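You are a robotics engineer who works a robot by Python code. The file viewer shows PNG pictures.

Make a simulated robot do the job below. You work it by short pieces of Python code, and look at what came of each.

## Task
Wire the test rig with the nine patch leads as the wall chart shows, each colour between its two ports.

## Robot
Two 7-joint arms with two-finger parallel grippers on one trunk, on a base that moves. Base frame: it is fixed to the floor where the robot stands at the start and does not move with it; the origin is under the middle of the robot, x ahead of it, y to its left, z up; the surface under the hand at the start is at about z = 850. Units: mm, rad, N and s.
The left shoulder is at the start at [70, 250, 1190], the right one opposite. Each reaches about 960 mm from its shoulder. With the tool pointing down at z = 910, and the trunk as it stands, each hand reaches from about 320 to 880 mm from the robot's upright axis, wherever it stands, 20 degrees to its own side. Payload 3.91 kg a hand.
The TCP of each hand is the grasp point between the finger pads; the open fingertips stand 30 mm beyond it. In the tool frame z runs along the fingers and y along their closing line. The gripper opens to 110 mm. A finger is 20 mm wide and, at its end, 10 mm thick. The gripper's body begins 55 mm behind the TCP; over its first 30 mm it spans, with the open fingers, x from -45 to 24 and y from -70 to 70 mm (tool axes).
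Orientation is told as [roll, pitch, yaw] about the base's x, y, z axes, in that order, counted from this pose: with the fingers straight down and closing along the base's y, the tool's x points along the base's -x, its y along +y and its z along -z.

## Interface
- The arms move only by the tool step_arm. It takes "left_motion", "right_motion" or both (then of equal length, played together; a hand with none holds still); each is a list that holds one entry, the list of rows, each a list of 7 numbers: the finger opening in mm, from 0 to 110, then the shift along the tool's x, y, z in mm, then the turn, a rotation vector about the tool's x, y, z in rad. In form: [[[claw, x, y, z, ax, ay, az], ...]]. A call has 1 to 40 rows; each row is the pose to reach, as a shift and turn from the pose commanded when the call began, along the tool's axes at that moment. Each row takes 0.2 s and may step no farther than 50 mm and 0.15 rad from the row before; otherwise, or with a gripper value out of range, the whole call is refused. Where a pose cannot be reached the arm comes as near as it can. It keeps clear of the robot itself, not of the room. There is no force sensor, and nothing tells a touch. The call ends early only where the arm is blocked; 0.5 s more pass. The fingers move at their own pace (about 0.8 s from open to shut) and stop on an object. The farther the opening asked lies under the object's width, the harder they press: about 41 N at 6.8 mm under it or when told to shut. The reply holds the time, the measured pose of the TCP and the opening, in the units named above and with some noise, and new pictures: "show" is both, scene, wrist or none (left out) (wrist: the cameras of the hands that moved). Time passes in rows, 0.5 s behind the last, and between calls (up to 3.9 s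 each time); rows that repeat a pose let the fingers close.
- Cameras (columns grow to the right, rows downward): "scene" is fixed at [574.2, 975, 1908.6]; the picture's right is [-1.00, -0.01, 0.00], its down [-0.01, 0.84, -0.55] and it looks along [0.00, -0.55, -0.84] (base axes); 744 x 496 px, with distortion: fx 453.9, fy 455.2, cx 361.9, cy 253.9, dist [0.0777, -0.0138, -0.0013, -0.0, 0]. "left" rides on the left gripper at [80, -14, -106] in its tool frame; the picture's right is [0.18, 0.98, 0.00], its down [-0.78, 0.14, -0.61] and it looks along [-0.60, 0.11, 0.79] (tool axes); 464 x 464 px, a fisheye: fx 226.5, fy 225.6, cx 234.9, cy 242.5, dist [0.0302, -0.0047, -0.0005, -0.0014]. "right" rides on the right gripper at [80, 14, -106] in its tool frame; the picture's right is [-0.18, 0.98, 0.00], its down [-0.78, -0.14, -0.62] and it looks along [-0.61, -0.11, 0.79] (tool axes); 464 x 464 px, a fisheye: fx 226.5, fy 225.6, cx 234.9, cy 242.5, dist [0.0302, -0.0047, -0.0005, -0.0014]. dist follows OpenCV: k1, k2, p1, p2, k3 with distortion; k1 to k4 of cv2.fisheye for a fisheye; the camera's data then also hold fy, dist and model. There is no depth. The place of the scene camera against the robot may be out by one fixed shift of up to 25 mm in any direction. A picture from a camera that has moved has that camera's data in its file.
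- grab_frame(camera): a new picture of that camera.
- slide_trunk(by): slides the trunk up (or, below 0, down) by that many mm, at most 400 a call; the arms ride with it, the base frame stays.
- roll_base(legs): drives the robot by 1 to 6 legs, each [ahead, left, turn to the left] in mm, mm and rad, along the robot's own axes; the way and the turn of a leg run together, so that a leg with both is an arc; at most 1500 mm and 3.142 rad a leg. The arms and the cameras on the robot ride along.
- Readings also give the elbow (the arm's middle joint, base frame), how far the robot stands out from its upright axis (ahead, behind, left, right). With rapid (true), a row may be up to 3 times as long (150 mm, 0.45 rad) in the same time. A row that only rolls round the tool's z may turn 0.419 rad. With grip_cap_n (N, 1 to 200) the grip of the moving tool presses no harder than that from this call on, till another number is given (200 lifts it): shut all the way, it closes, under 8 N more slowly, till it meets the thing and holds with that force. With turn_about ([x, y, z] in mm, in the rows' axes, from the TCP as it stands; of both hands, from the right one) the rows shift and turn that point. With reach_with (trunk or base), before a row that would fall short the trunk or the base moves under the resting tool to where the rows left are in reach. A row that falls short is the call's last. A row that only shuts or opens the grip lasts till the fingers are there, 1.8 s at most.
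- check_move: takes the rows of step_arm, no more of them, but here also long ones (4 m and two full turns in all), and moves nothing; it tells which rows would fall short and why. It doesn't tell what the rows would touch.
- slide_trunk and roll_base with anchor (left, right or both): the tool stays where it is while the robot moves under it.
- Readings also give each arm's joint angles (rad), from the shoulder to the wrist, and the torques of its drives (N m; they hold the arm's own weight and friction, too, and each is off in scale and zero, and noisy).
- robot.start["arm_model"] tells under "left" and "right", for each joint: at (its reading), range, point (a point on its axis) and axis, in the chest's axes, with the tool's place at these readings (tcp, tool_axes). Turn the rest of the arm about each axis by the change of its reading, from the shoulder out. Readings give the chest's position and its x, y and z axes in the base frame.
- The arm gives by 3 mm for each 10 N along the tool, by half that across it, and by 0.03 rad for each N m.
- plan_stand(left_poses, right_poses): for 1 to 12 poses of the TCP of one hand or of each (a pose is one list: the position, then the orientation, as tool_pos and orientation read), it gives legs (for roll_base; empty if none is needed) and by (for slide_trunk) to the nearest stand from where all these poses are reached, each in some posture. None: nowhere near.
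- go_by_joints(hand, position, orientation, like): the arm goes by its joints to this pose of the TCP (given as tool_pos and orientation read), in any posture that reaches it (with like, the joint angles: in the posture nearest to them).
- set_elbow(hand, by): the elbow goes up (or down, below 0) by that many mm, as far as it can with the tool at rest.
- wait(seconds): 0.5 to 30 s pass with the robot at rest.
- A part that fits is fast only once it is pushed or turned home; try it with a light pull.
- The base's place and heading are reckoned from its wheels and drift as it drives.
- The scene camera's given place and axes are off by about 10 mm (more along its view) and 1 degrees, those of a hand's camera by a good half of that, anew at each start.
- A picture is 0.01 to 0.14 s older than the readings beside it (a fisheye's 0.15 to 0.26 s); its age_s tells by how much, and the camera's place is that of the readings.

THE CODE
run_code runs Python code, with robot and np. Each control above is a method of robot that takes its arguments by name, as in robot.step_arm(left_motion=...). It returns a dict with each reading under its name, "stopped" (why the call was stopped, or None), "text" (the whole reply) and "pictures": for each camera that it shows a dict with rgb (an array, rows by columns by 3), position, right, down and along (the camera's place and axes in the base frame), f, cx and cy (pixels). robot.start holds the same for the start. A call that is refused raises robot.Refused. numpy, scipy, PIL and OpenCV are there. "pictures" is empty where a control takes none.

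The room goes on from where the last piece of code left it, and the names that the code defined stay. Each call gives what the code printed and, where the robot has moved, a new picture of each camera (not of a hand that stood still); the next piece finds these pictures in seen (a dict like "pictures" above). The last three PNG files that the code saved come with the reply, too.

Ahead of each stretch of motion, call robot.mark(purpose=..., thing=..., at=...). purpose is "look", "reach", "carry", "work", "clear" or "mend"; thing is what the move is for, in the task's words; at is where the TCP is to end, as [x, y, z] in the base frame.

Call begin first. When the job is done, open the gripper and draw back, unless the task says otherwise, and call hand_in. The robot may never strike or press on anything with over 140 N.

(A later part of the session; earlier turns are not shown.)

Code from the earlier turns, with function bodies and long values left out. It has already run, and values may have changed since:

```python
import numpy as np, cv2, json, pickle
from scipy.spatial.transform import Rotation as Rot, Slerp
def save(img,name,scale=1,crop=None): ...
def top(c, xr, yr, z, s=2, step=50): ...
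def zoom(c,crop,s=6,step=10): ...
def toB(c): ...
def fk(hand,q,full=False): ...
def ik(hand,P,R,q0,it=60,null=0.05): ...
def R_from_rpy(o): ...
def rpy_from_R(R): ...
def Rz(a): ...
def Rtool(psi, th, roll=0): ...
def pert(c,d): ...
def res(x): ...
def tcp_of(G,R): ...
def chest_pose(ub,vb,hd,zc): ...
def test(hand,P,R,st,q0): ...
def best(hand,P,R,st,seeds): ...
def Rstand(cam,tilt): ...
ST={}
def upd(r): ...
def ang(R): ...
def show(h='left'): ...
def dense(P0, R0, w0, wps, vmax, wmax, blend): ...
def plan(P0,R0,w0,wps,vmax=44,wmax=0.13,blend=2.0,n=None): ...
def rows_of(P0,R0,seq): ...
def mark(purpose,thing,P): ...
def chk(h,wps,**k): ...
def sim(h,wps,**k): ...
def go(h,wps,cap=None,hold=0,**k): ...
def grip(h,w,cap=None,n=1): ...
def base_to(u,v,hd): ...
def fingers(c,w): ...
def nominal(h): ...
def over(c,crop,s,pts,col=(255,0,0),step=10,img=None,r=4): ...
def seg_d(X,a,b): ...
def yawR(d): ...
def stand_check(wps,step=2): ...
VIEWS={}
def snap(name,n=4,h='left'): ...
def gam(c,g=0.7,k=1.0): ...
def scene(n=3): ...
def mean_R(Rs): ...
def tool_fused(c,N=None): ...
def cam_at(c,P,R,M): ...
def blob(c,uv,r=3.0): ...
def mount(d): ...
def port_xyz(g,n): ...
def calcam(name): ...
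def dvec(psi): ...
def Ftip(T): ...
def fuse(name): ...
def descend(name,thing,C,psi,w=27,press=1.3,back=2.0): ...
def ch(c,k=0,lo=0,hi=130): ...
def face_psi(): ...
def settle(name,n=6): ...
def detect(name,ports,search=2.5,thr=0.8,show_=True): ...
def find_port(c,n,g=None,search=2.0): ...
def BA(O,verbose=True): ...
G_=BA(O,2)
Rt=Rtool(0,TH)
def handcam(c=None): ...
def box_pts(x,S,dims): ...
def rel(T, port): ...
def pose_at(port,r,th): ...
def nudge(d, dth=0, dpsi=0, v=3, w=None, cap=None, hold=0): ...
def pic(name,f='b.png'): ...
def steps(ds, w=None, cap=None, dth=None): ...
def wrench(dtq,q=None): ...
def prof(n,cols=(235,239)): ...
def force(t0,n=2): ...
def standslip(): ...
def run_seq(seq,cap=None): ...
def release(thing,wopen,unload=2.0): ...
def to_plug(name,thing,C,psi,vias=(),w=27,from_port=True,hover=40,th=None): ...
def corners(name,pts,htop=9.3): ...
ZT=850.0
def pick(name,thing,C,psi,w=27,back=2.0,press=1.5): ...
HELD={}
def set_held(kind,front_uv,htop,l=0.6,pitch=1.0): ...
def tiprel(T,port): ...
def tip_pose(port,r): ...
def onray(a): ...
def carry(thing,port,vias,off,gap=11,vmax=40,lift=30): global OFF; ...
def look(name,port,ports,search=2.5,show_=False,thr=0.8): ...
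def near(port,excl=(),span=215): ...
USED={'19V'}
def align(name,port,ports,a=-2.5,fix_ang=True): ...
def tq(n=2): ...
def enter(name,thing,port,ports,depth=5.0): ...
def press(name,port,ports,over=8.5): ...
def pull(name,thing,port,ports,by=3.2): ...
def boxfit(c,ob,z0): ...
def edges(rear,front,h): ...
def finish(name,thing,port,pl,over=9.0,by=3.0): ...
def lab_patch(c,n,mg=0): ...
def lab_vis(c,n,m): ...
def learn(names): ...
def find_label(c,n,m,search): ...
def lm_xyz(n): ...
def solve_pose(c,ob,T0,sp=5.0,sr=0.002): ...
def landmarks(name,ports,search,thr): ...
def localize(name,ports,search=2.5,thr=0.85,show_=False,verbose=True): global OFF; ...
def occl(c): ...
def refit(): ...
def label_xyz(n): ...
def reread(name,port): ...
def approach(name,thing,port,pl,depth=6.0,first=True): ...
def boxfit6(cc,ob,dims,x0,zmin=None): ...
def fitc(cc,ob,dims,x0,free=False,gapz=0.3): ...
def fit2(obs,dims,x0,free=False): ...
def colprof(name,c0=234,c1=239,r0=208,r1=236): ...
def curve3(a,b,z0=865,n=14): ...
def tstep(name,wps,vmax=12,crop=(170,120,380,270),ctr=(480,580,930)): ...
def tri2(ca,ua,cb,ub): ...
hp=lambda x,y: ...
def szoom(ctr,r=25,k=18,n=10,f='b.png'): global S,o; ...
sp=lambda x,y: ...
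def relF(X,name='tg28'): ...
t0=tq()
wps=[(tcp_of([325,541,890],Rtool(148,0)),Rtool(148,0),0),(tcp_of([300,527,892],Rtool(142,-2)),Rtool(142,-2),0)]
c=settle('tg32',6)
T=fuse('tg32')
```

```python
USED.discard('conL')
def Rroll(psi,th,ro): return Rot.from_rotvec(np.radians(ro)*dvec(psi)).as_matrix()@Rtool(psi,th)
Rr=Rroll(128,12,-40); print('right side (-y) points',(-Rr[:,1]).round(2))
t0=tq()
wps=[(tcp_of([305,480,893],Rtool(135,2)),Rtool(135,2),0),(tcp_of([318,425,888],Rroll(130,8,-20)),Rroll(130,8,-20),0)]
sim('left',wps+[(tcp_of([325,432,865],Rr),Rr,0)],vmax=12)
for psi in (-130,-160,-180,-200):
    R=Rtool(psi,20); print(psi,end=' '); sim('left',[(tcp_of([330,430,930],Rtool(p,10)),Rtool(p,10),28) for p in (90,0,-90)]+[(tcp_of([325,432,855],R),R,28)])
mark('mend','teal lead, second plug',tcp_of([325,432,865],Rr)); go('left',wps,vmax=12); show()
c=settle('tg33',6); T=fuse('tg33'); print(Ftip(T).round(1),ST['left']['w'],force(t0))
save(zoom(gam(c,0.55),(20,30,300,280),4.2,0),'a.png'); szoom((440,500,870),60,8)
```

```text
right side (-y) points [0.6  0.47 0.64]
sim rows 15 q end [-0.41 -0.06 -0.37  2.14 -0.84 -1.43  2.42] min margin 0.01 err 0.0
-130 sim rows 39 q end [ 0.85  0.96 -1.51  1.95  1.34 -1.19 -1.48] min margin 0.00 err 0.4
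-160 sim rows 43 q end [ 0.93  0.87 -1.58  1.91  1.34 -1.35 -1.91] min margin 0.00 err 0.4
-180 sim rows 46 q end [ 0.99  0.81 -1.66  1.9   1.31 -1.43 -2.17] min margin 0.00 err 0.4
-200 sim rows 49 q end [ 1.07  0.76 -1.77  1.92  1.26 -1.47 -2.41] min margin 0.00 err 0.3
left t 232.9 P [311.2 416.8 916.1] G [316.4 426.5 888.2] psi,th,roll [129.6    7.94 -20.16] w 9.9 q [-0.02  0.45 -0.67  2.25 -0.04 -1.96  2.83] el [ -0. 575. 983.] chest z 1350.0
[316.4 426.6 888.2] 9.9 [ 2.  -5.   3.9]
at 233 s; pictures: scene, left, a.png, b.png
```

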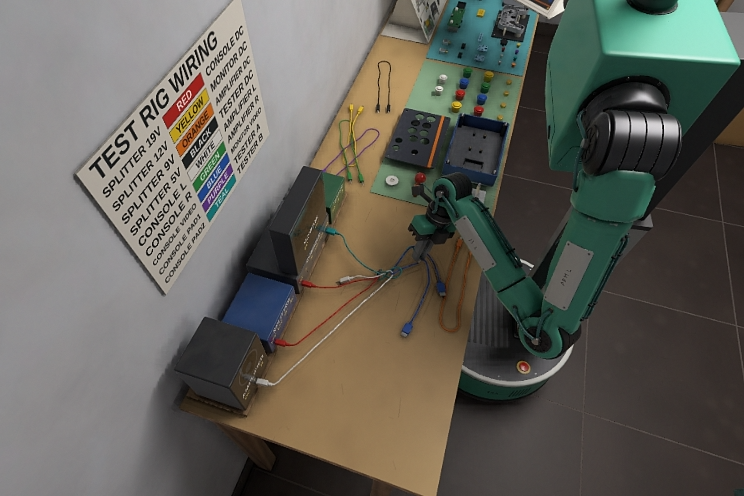

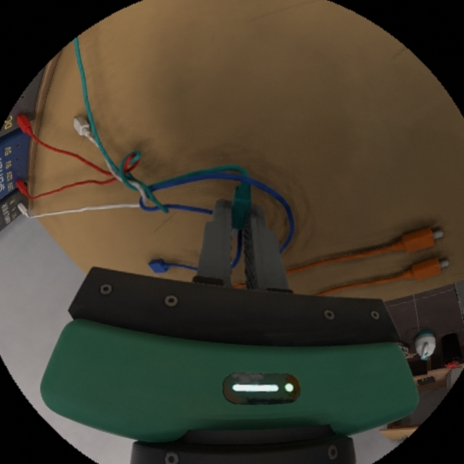

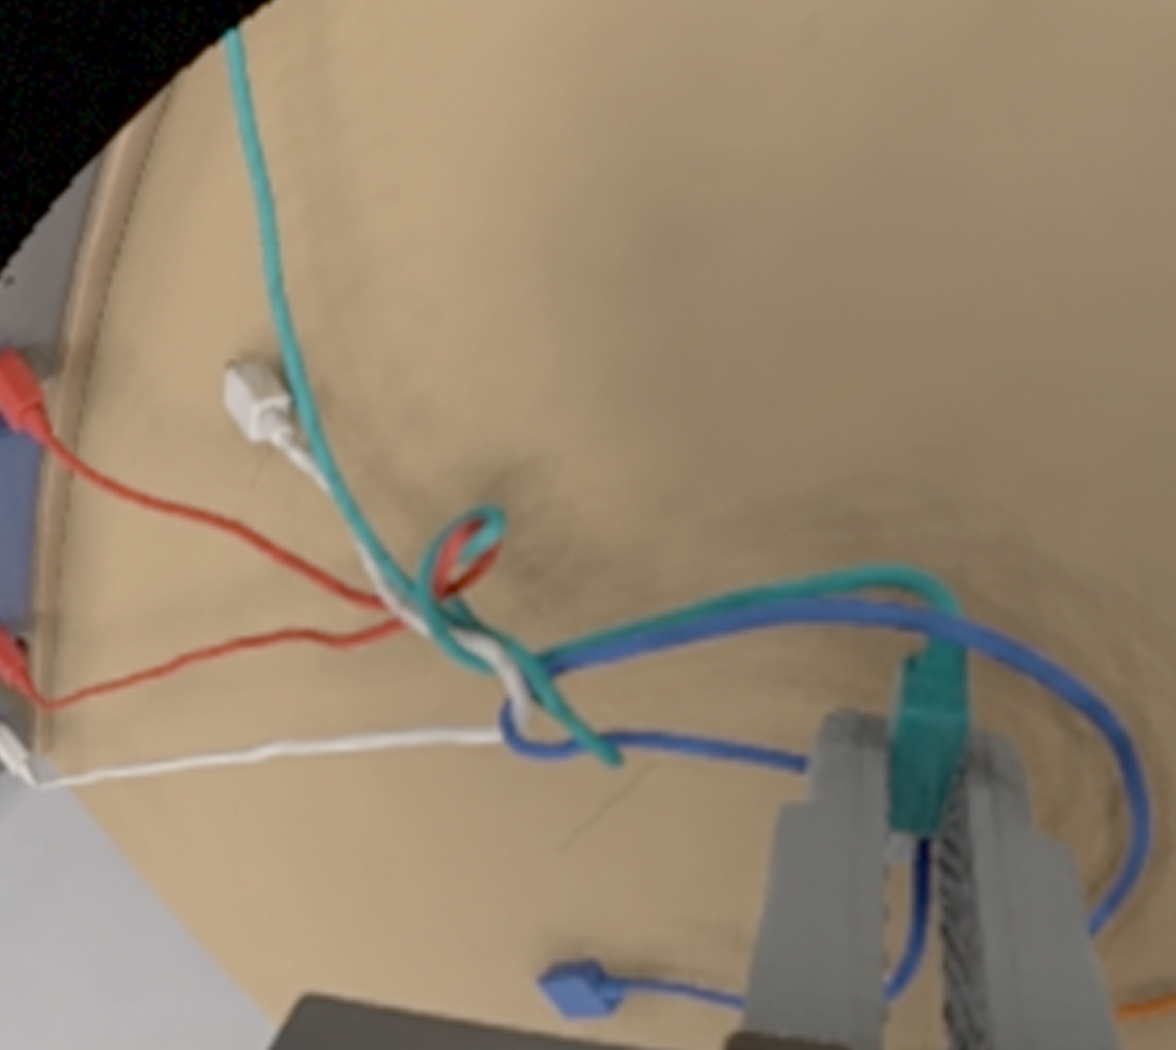

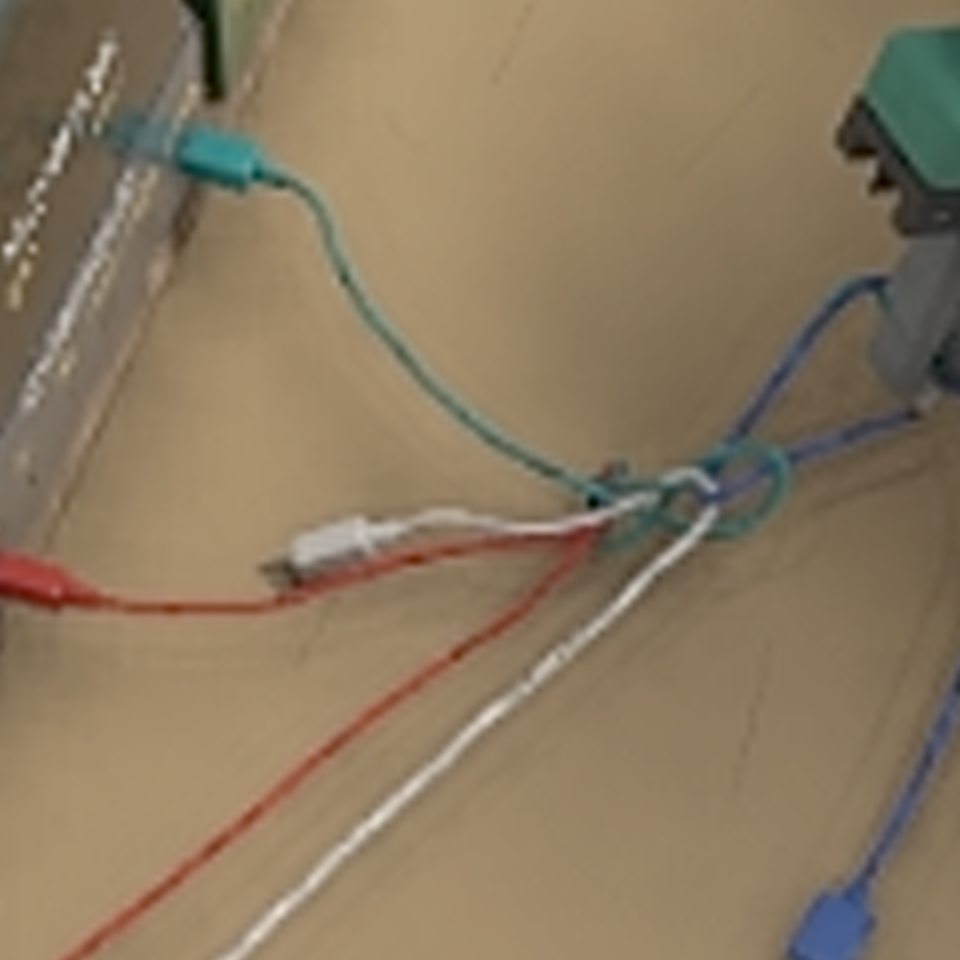

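```python
Rr=Rroll(116,10,-38)
wps=[(tcp_of([328,434,874],Rr),Rr,0),(tcp_of([330,436,864.5],Rr),Rr,0,6)]
sim('left',wps,vmax=10); go('left',wps,vmax=10); show()
s=ST['left']; run_seq([(s['P'],s['R'],20)])
wps=[(tcp_of(np.array([330,436,864.5])-14*Rr[:,2]+[0,0,2],Rr),Rr,20,6),(tcp_of(np.array([330,436,864.5])-30*Rr[:,2]+[0,0,22],Rr),Rr,22,14),(tcp_of([345,432,935],Rtool(85,8)),Rtool(85,8),26)]
sim('left',wps,vmax=25); go('left',wps,vmax=25); show()
c=settle('tg34',6); T=fuse('tg34')
save(top(gam(calcam('tg34'),0.6),(270,560),(360,620),ZT+6,4.2,20),'a.png'); szoom((420,480,870),60,8)
```

```text
sim rows 7 q end [-0.42  0.09 -0.37  2.2  -0.61 -1.36  2.29] min margin 0.09 err 0.0
left t 235.0 P [315.7 422.7 887.5] G [329.6 435.4 864.1] psi,th,roll [116.04  10.22 -37.66] w 9.9 q [-0.22  0.43 -0.67  2.21 -0.47 -1.6   2.65] el [-69. 560. 986.] chest z 1349.0
sim rows 14 q end [-0.04 -0.28 -0.03  2.21 -0.48 -2.01  1.08] min margin 0.00 err 21.8
left t 239.5 P [345.3 427.2 965.3] G [345.6 431.4 935.6] psi,th,roll [85.21  8.02  0.11] w 25.9 q [ 0.33  0.64 -0.76  2.22  0.63 -2.01  2.3 ] el [  99.  661. 1043.] chest z 1349.0
at 240 s; pictures: scene, left, a.png, b.png
```

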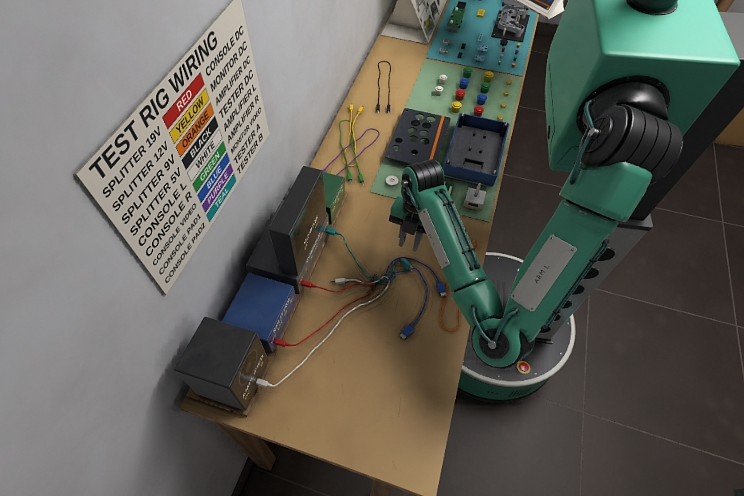

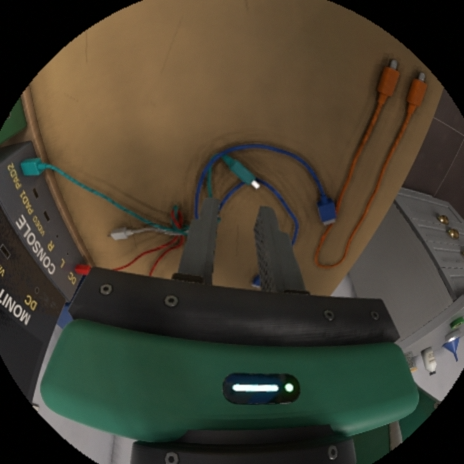

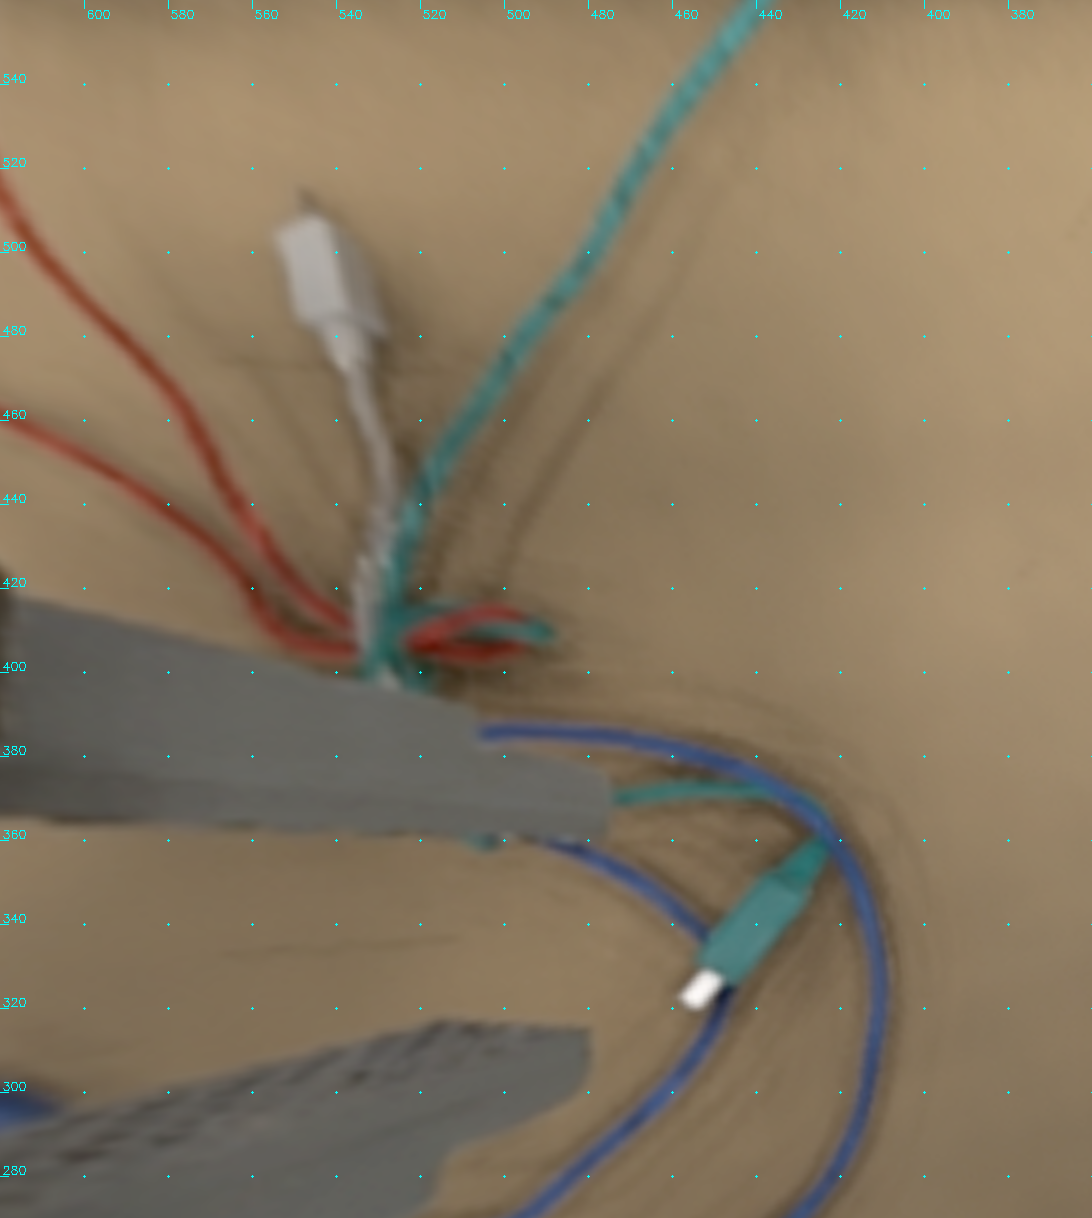

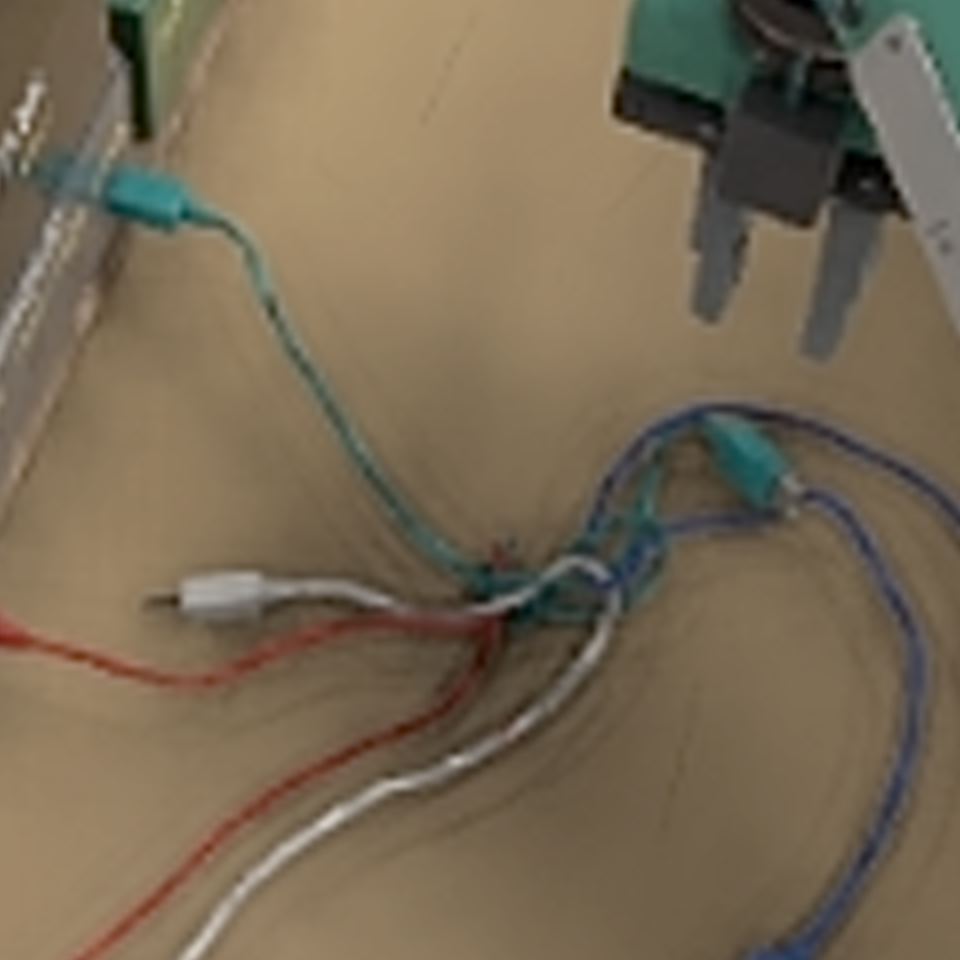

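```python
thing='teal lead, first plug'; OFF=np.array([3.3,-5.3,0])
Pg,Rf=pose_at('PAD2',[-17.5,0,1.2],30); Ph,_=pose_at('PAD2',[-26,0,26],30)
wps=[(tcp_of([450,420,945],Rtool(35,22)),Rtool(35,22),26),(Ph-OFF+[-22,0,10],Rf,26),(Ph-OFF,Rf,26,14)]
sim('left',wps); mark('reach',thing,Pg-OFF); go('left',wps); show()
pl=near('PAD2'); settle('t0_a'); T=localize('t0_a',pl,5,0.8,True); fuse('t0_a'); print(rel(T,'PAD2')); pic('t0_a')
```

```text
sim rows 16 q end [ 0.92  0.75 -1.42  1.86  0.57 -1.14  1.1 ] min margin 0.04 err 0.0
left t 243.4 P [539.9 414.6 939.3] G [554.9 414.7 913.3] psi,th,roll [ 0.34 29.97 -0.1 ] w 25.9 q [ 0.82  0.72 -1.28  1.87  0.53 -1.21  1.03] el [ 208.  700. 1140.] chest z 1349.0
t0_a n 13 median 0.09 max 0.20 [] OFF [ 4.  -5.7  0.4] drot [-0.002  -0.0003  0.0082]
(array([-24.42,  -3.21,  28.61]), array([ 0.04, 30.02, -0.06]))
at 244 s; pictures: scene, left, ports.png, b.png
```

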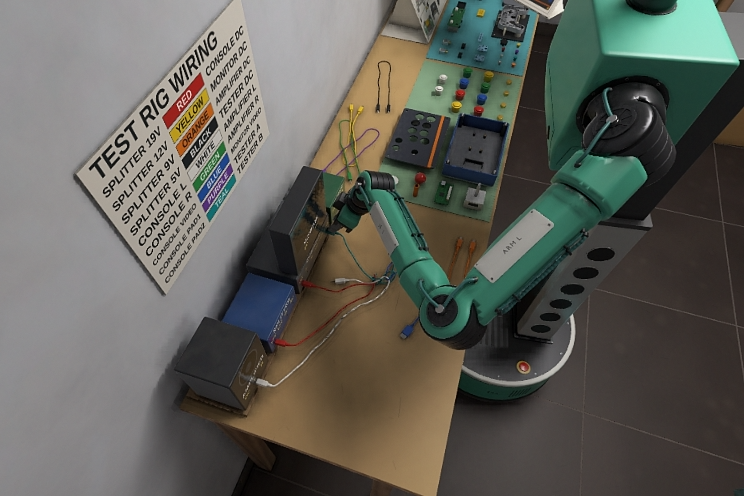

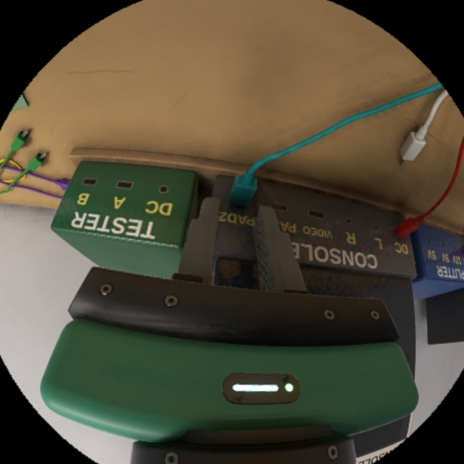

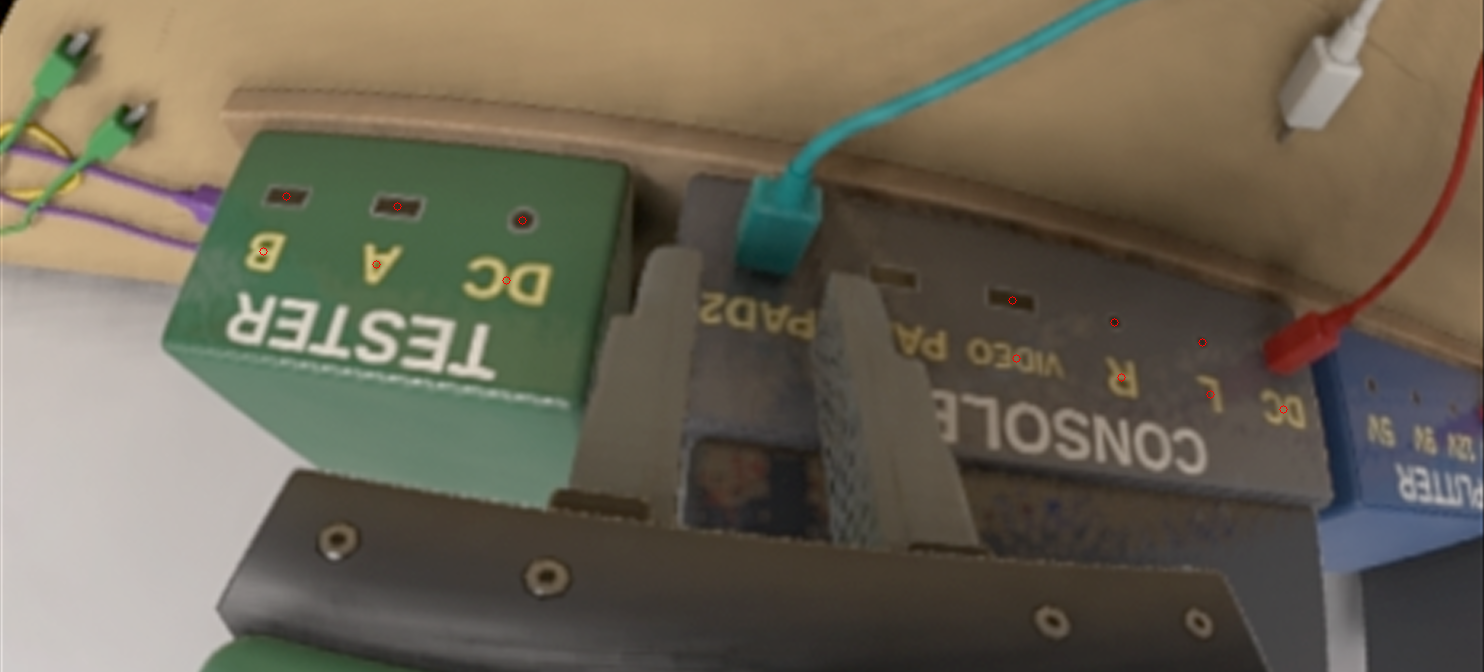

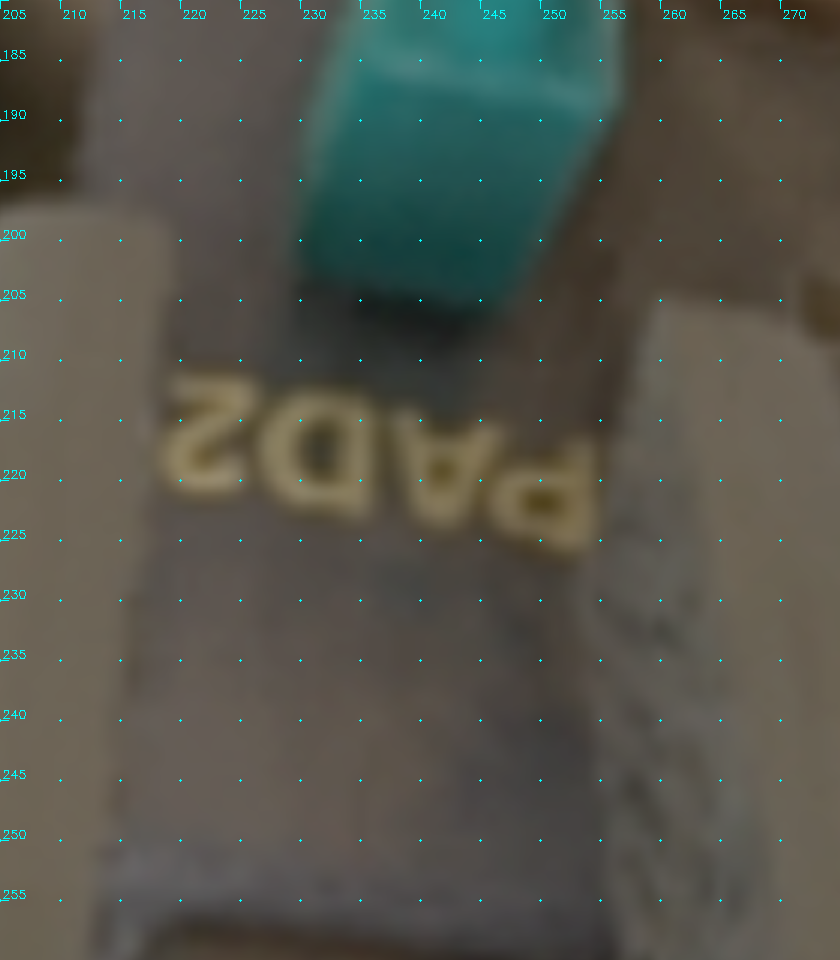

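```python
c=snap('t0_now',4)
save(zoom(gam(c,0.6),(0,0,464,464),2.2,50),'a.png')
S=scene(8)
save(zoom(gam(S),(0,0,744,496),1.8,0),'b.png')
print(np.round(Pg,1),ST['left']['P'].round(1))
```

```text
[550.7 412.5 912.4] [543.8 409.3 939.8]
at 244 s; pictures: a.png, b.png
```

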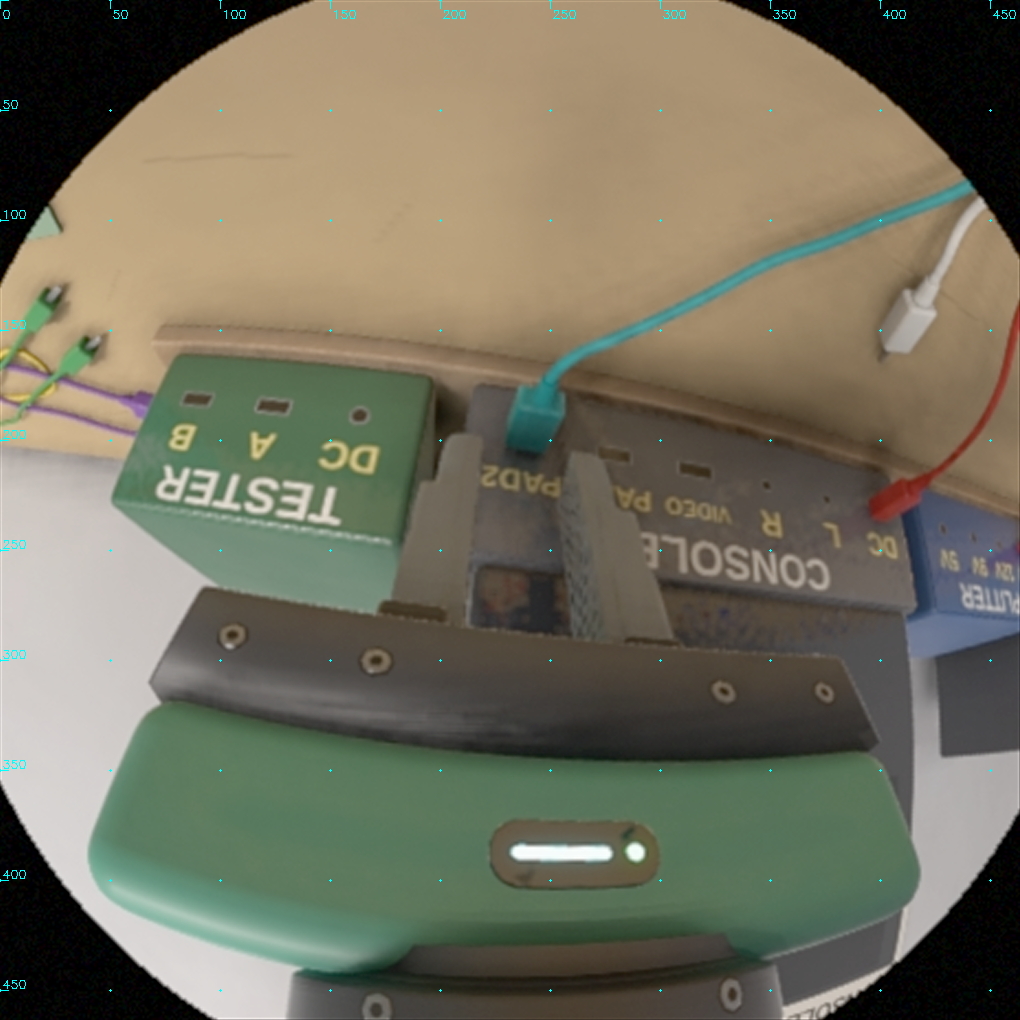

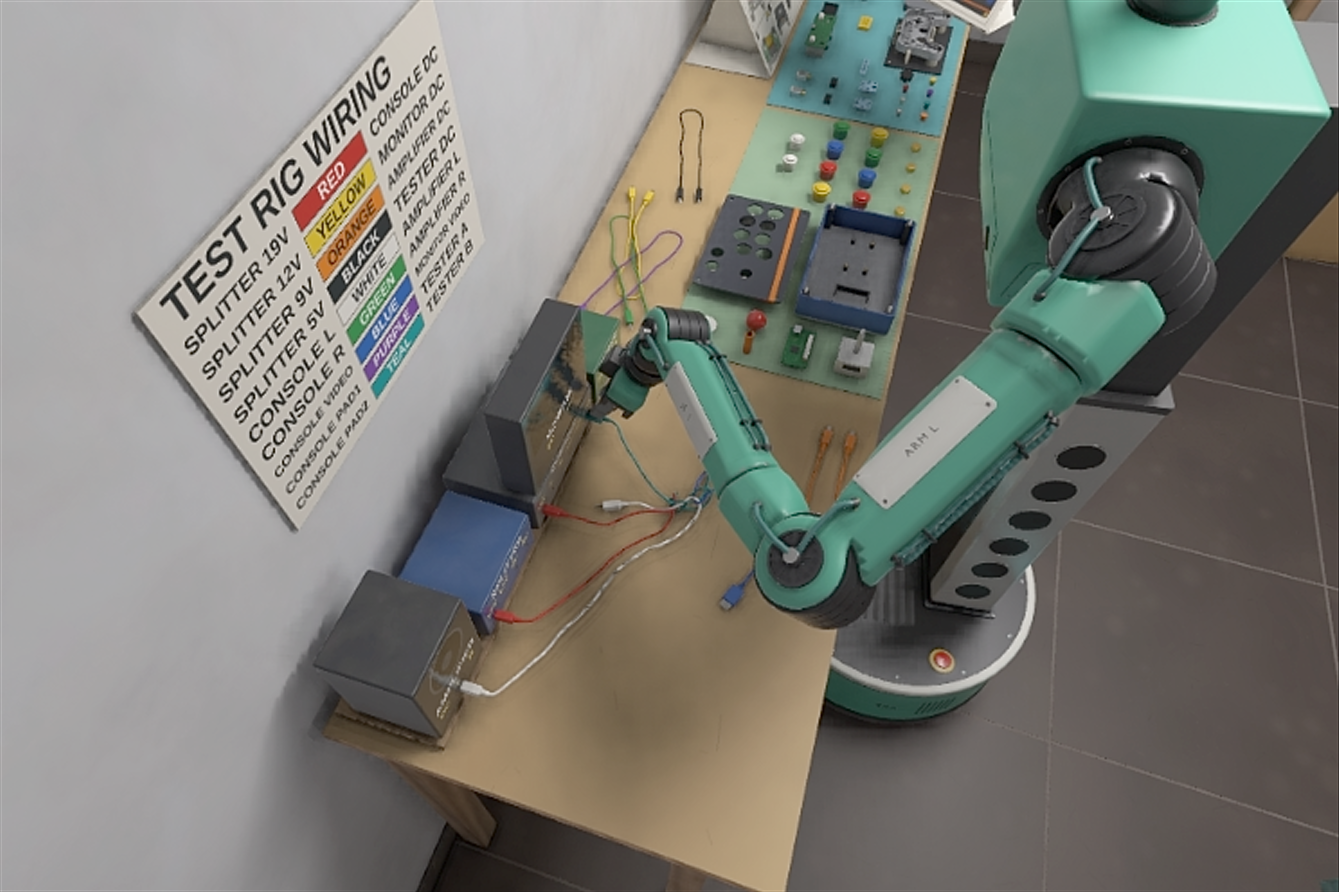

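```python
thing='teal lead, first plug'; pl=near('PAD2')
Pg,Rf=pose_at('PAD2',[-17.5,0,1.2],30)
s=ST['left']
mark('mend',thing,Pg-OFF)
Pm=Pg+[-1.5,0,12]
go('left',[(Pm,Rf,26,10),(Pg,Rf,26,6)],vmax=10); show()
c=settle('t0_b',5); T=localize('t0_b',pl); fuse('t0_b'); print(rel(T,'PAD2'))
save(zoom(gam(c,0.6),(195,165,285,255),11,5),'a.png')
```

```text
left t 245.3 P [547.8 420.7 911. ] G [562.8 420.7 885. ] psi,th,roll [-0.03 29.91  0.05] w 25.9 q [ 0.79  0.71 -1.29  1.8   0.51 -1.14  1.01] el [ 203.  696. 1132.] chest z 1349.0
t0_b n 13 median 0.08 max 0.16 [] OFF [ 3.9 -6.5  0.2] drot [-0.0002  0.0002  0.0001]
(array([-17.06,   0.86,   0.53]), array([-0.4 , 29.97,  0.05]))
at 246 s; pictures: scene, left, a.png
```

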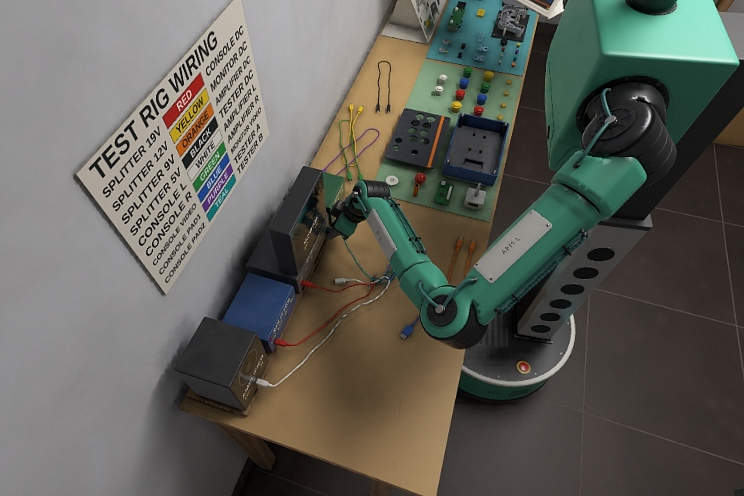

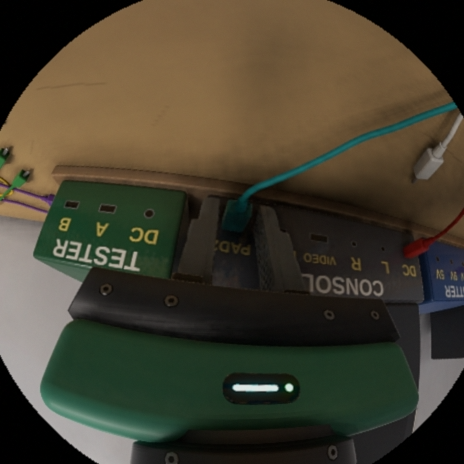

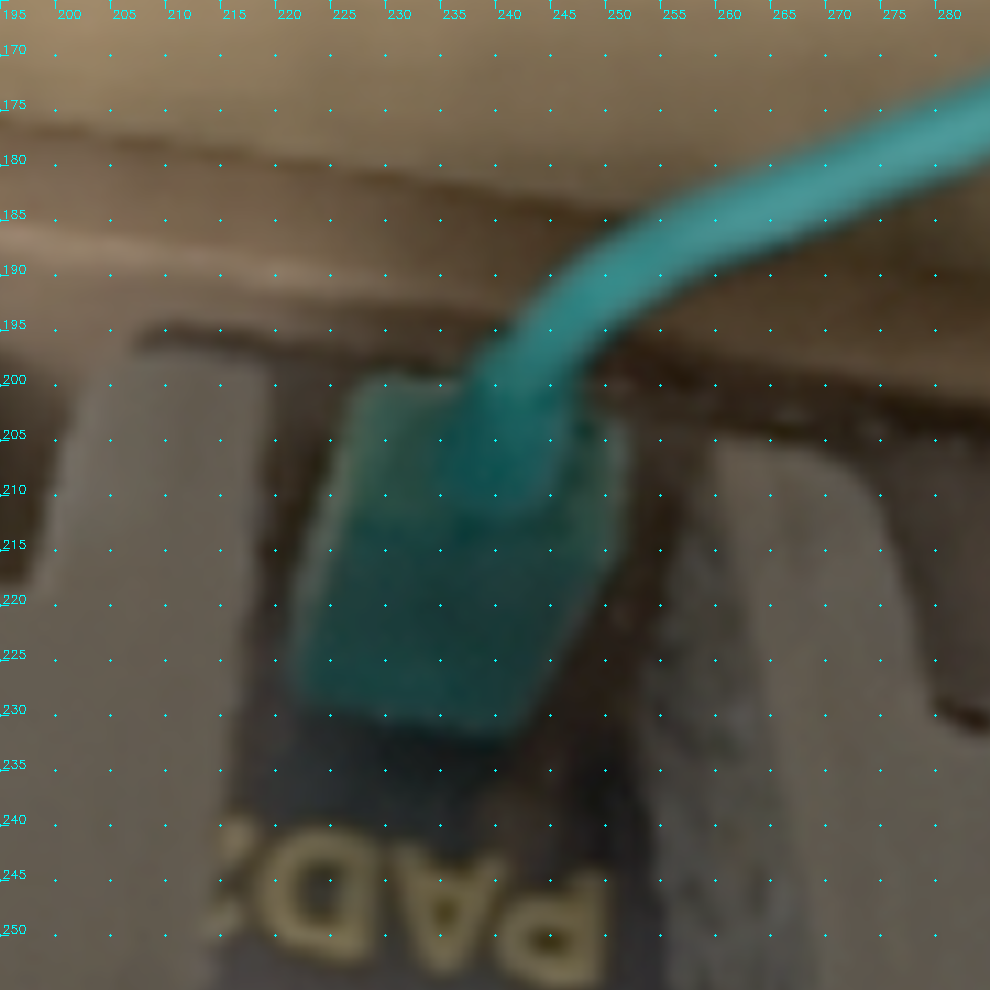

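```python
steps([[0,-1.1,0.2],[0,-1.1,0.2]],w=[26,0])
c=settle('t0_grip',6); T=localize('t0_grip',pl); fuse('t0_grip'); print(rel(T,'PAD2'),ST['left']['w'])
save(zoom(gam(c,0.55,1.2),(214,190,262,240),18,5),'a.png')
print(colprof('t0_grip').round(0))
tipw=port_xyz(G_,'PAD2')+Rz(np.radians(face_psi()))@np.array([8.0,0,0])
print(Rt@(T[1].T@(tipw-T[0])-[0,0,30]))
```

```text
t0_grip n 13 median 0.07 max 0.18 [] OFF [ 3.7 -5.9 -0.2] drot [-0.0002  0.0003  0.0003]
(array([-17.39,   0.12,  -0.05]), array([-0.4 , 29.98,  0.1 ])) 14.7
[24. 23. 22. 21. 18. 14. 12. 11. 12. 13. 13. 13. 13. 13. 14. 15. 16. 16. 17. 18. 18. 18. 18. 17. 11.  6.  6.  6.]
[25.3882143   0.05848106  0.05688131]
at 247 s; pictures: scene, left, a.png
```

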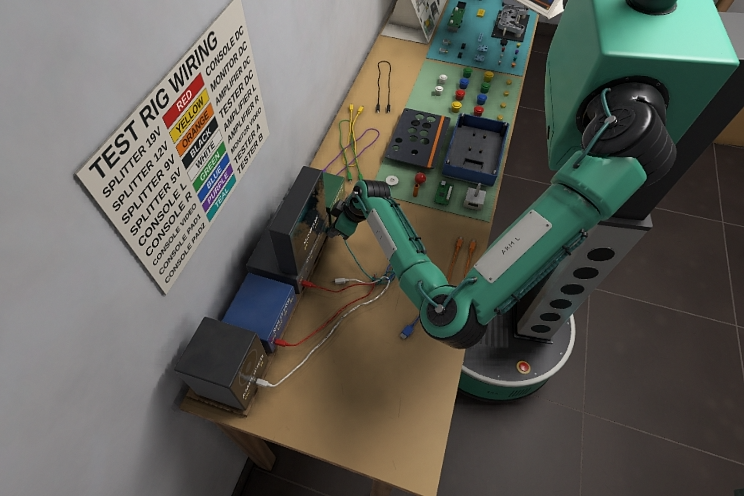

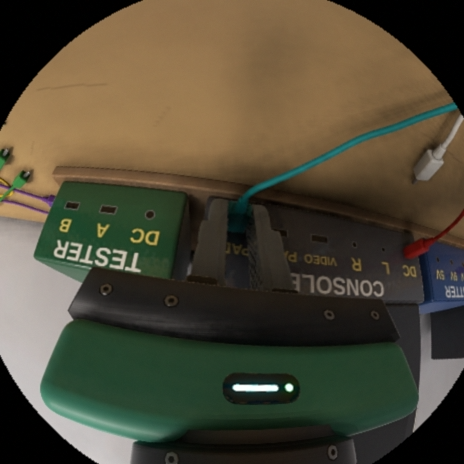

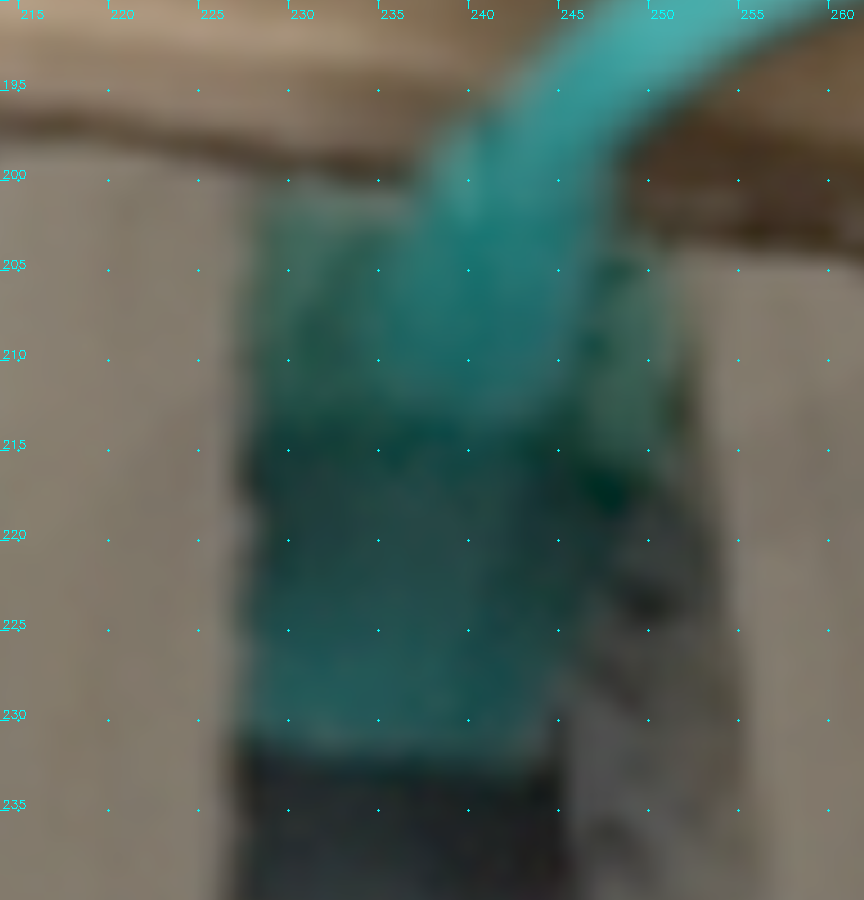

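```python
tip=np.array([25.4,0.3,0.0])
HELD.clear(); HELD.update(kind='USB',tip=Rt.T@tip+[0,0,30],th=30.0,Lt=8.0)
v=tip-handcam()['position']; HELD['slope']=float(-v[2]/v[0]); print(HELD['slope'])
USED.discard('PAD2')
s=ST['left']; d=dvec(face_psi())
P1_,Rf=tip_pose('PAD2',[-6,0,0]); P2_,_=tip_pose('PAD2',[-14,-10,6]); P3_,_=tip_pose('tA',[-13,0,6])
mark('mend',thing,tip_pose('tB',[8,0,0])[0]-OFF)
wps=[(s['P']-6*d,s['R'],0,3),(P1_,Rf,0,5),(P2_,Rf,0,10),(P3_+[0,1.5,0],Rf,0,16)]
go('left',wps,vmax=16); show()
c=settle('t0_c',4); T=localize('t0_c',near('tB'),5,0.8); fuse('t0_c'); print(tiprel(T,'tB').round(1))
save(zoom(gam(c,0.6),(0,0,464,464),2.2,50),'a.png')
szoom((470,500,860),r=75,k=7)
```

```text
0.480420150110313
left t 250.6 P [526.5 319.8 917.7] G [541.6 319.9 891.8] psi,th,roll [ 0.49 30.37  0.05] w 14.7 q [ 0.78  0.53 -1.34  1.84  0.39 -1.31  1.15] el [ 240.  639. 1099.] chest z 1350.0
t0_c n 7 median 0.09 max 0.17 [] OFF [ 2.8 -8.7 -0.8] drot [-0.0008  0.0001  0.0002]
[-14.   34.6   6.4]
at 251 s; pictures: scene, left, a.png, b.png
```

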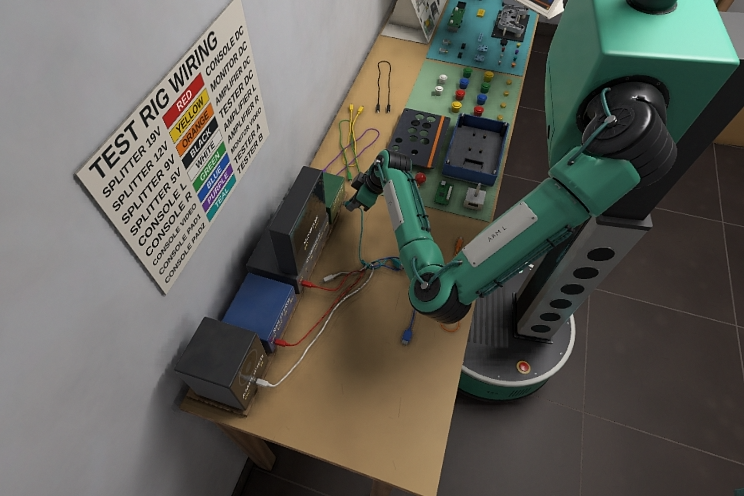

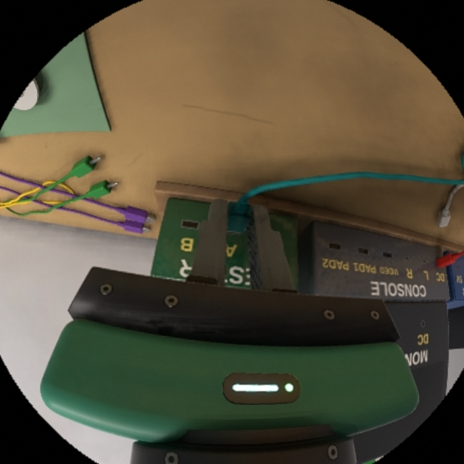

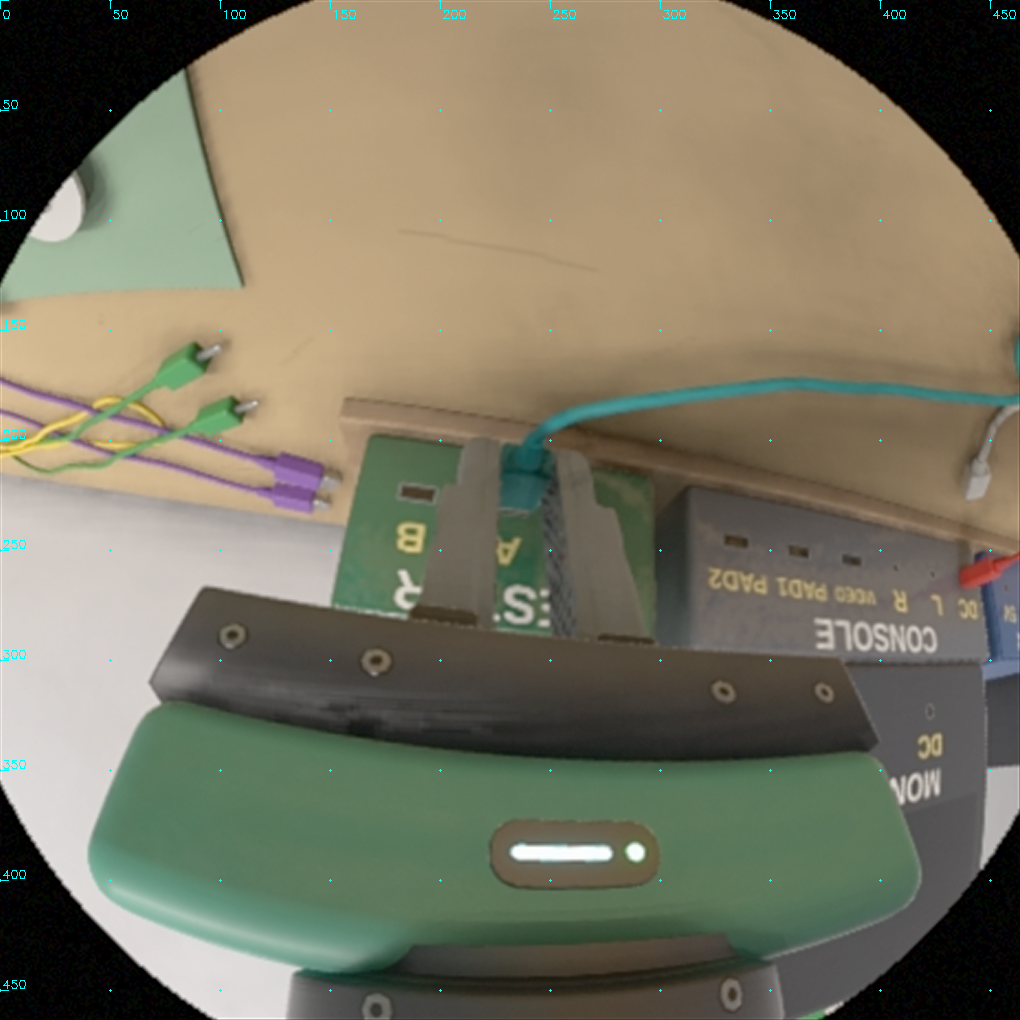

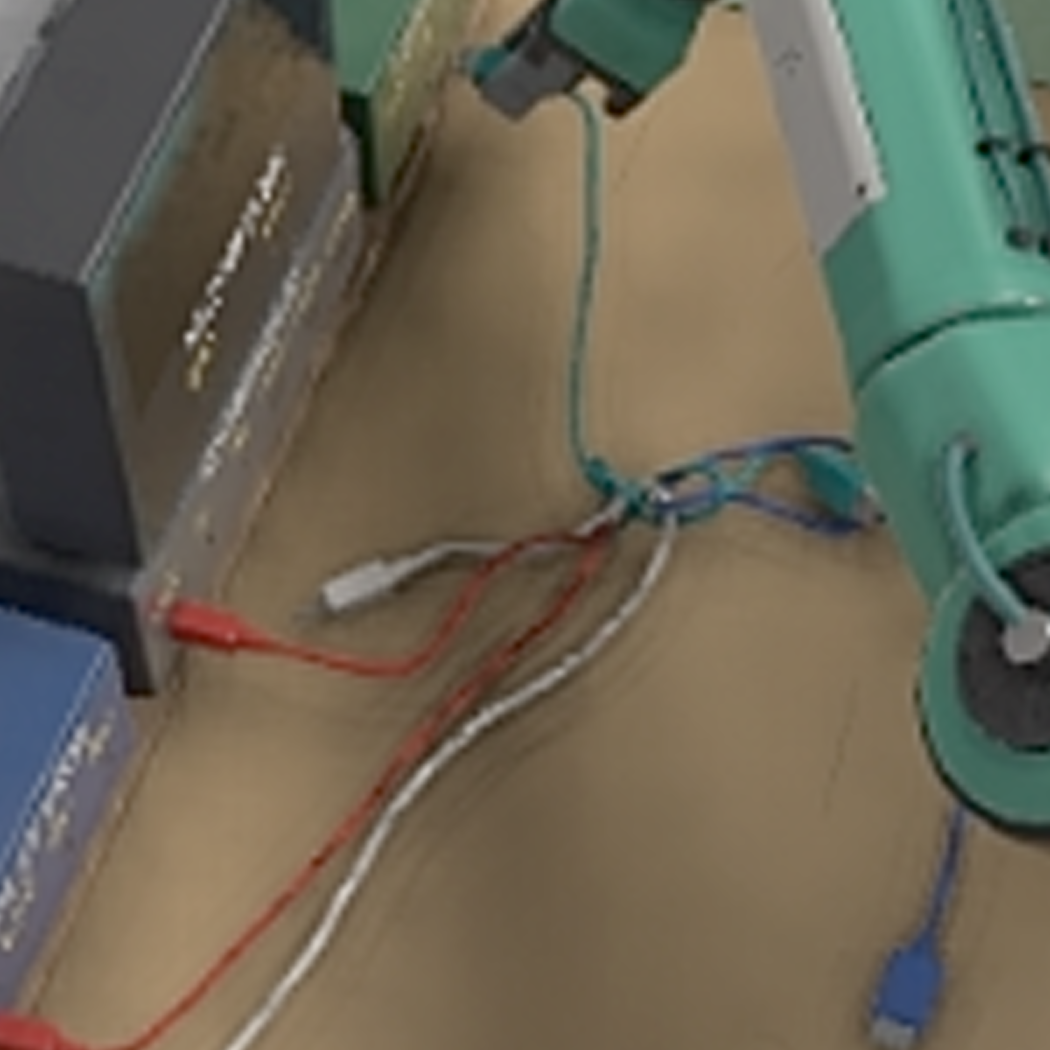

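```python
t0=tq()
s=ST['left']
Pa,Rf=tip_pose('tB',[-15,-6,7.5]); Pb,_=tip_pose('tB',onray(-11))
mark('carry',thing,tip_pose('tB',[8,0,0])[0]-OFF)
go('left',[(Pa,Rf,0,12),(Pb,Rf,0,6)],vmax=12); show()
pl=near('tB')
r=look('t0_d','tB',pl,5,True); print(force(t0))
save(zoom(gam(VIEWS['t0_d'],0.6),(0,0,464,464),2.2,50),'a.png')
szoom((470,560,860),r=95,k=5.5)
```

```text
left t 252.9 P [530.2 285.2 917.7] G [545.1 285.2 891.7] psi,th,roll [ 0.43 29.85 -0.15] w 14.7 q [ 0.78  0.45 -1.34  1.8   0.38 -1.36  1.16] el [ 253.  610. 1088.] chest z 1350.0
t0_d n 8 median 0.08 max 0.19 [] OFF [ 3.3 -9.6 -0.1] drot [0.0003 0.0003 0.0006]
  tip [-10.96  -0.37   6.24] off ray [-0.37  0.98] ang [ 0.07 29.84 -0.06] w 14.7
[-0.3 -0.4  0.6]
at 253 s; pictures: scene, left, ports.png, a.png, b.png
```

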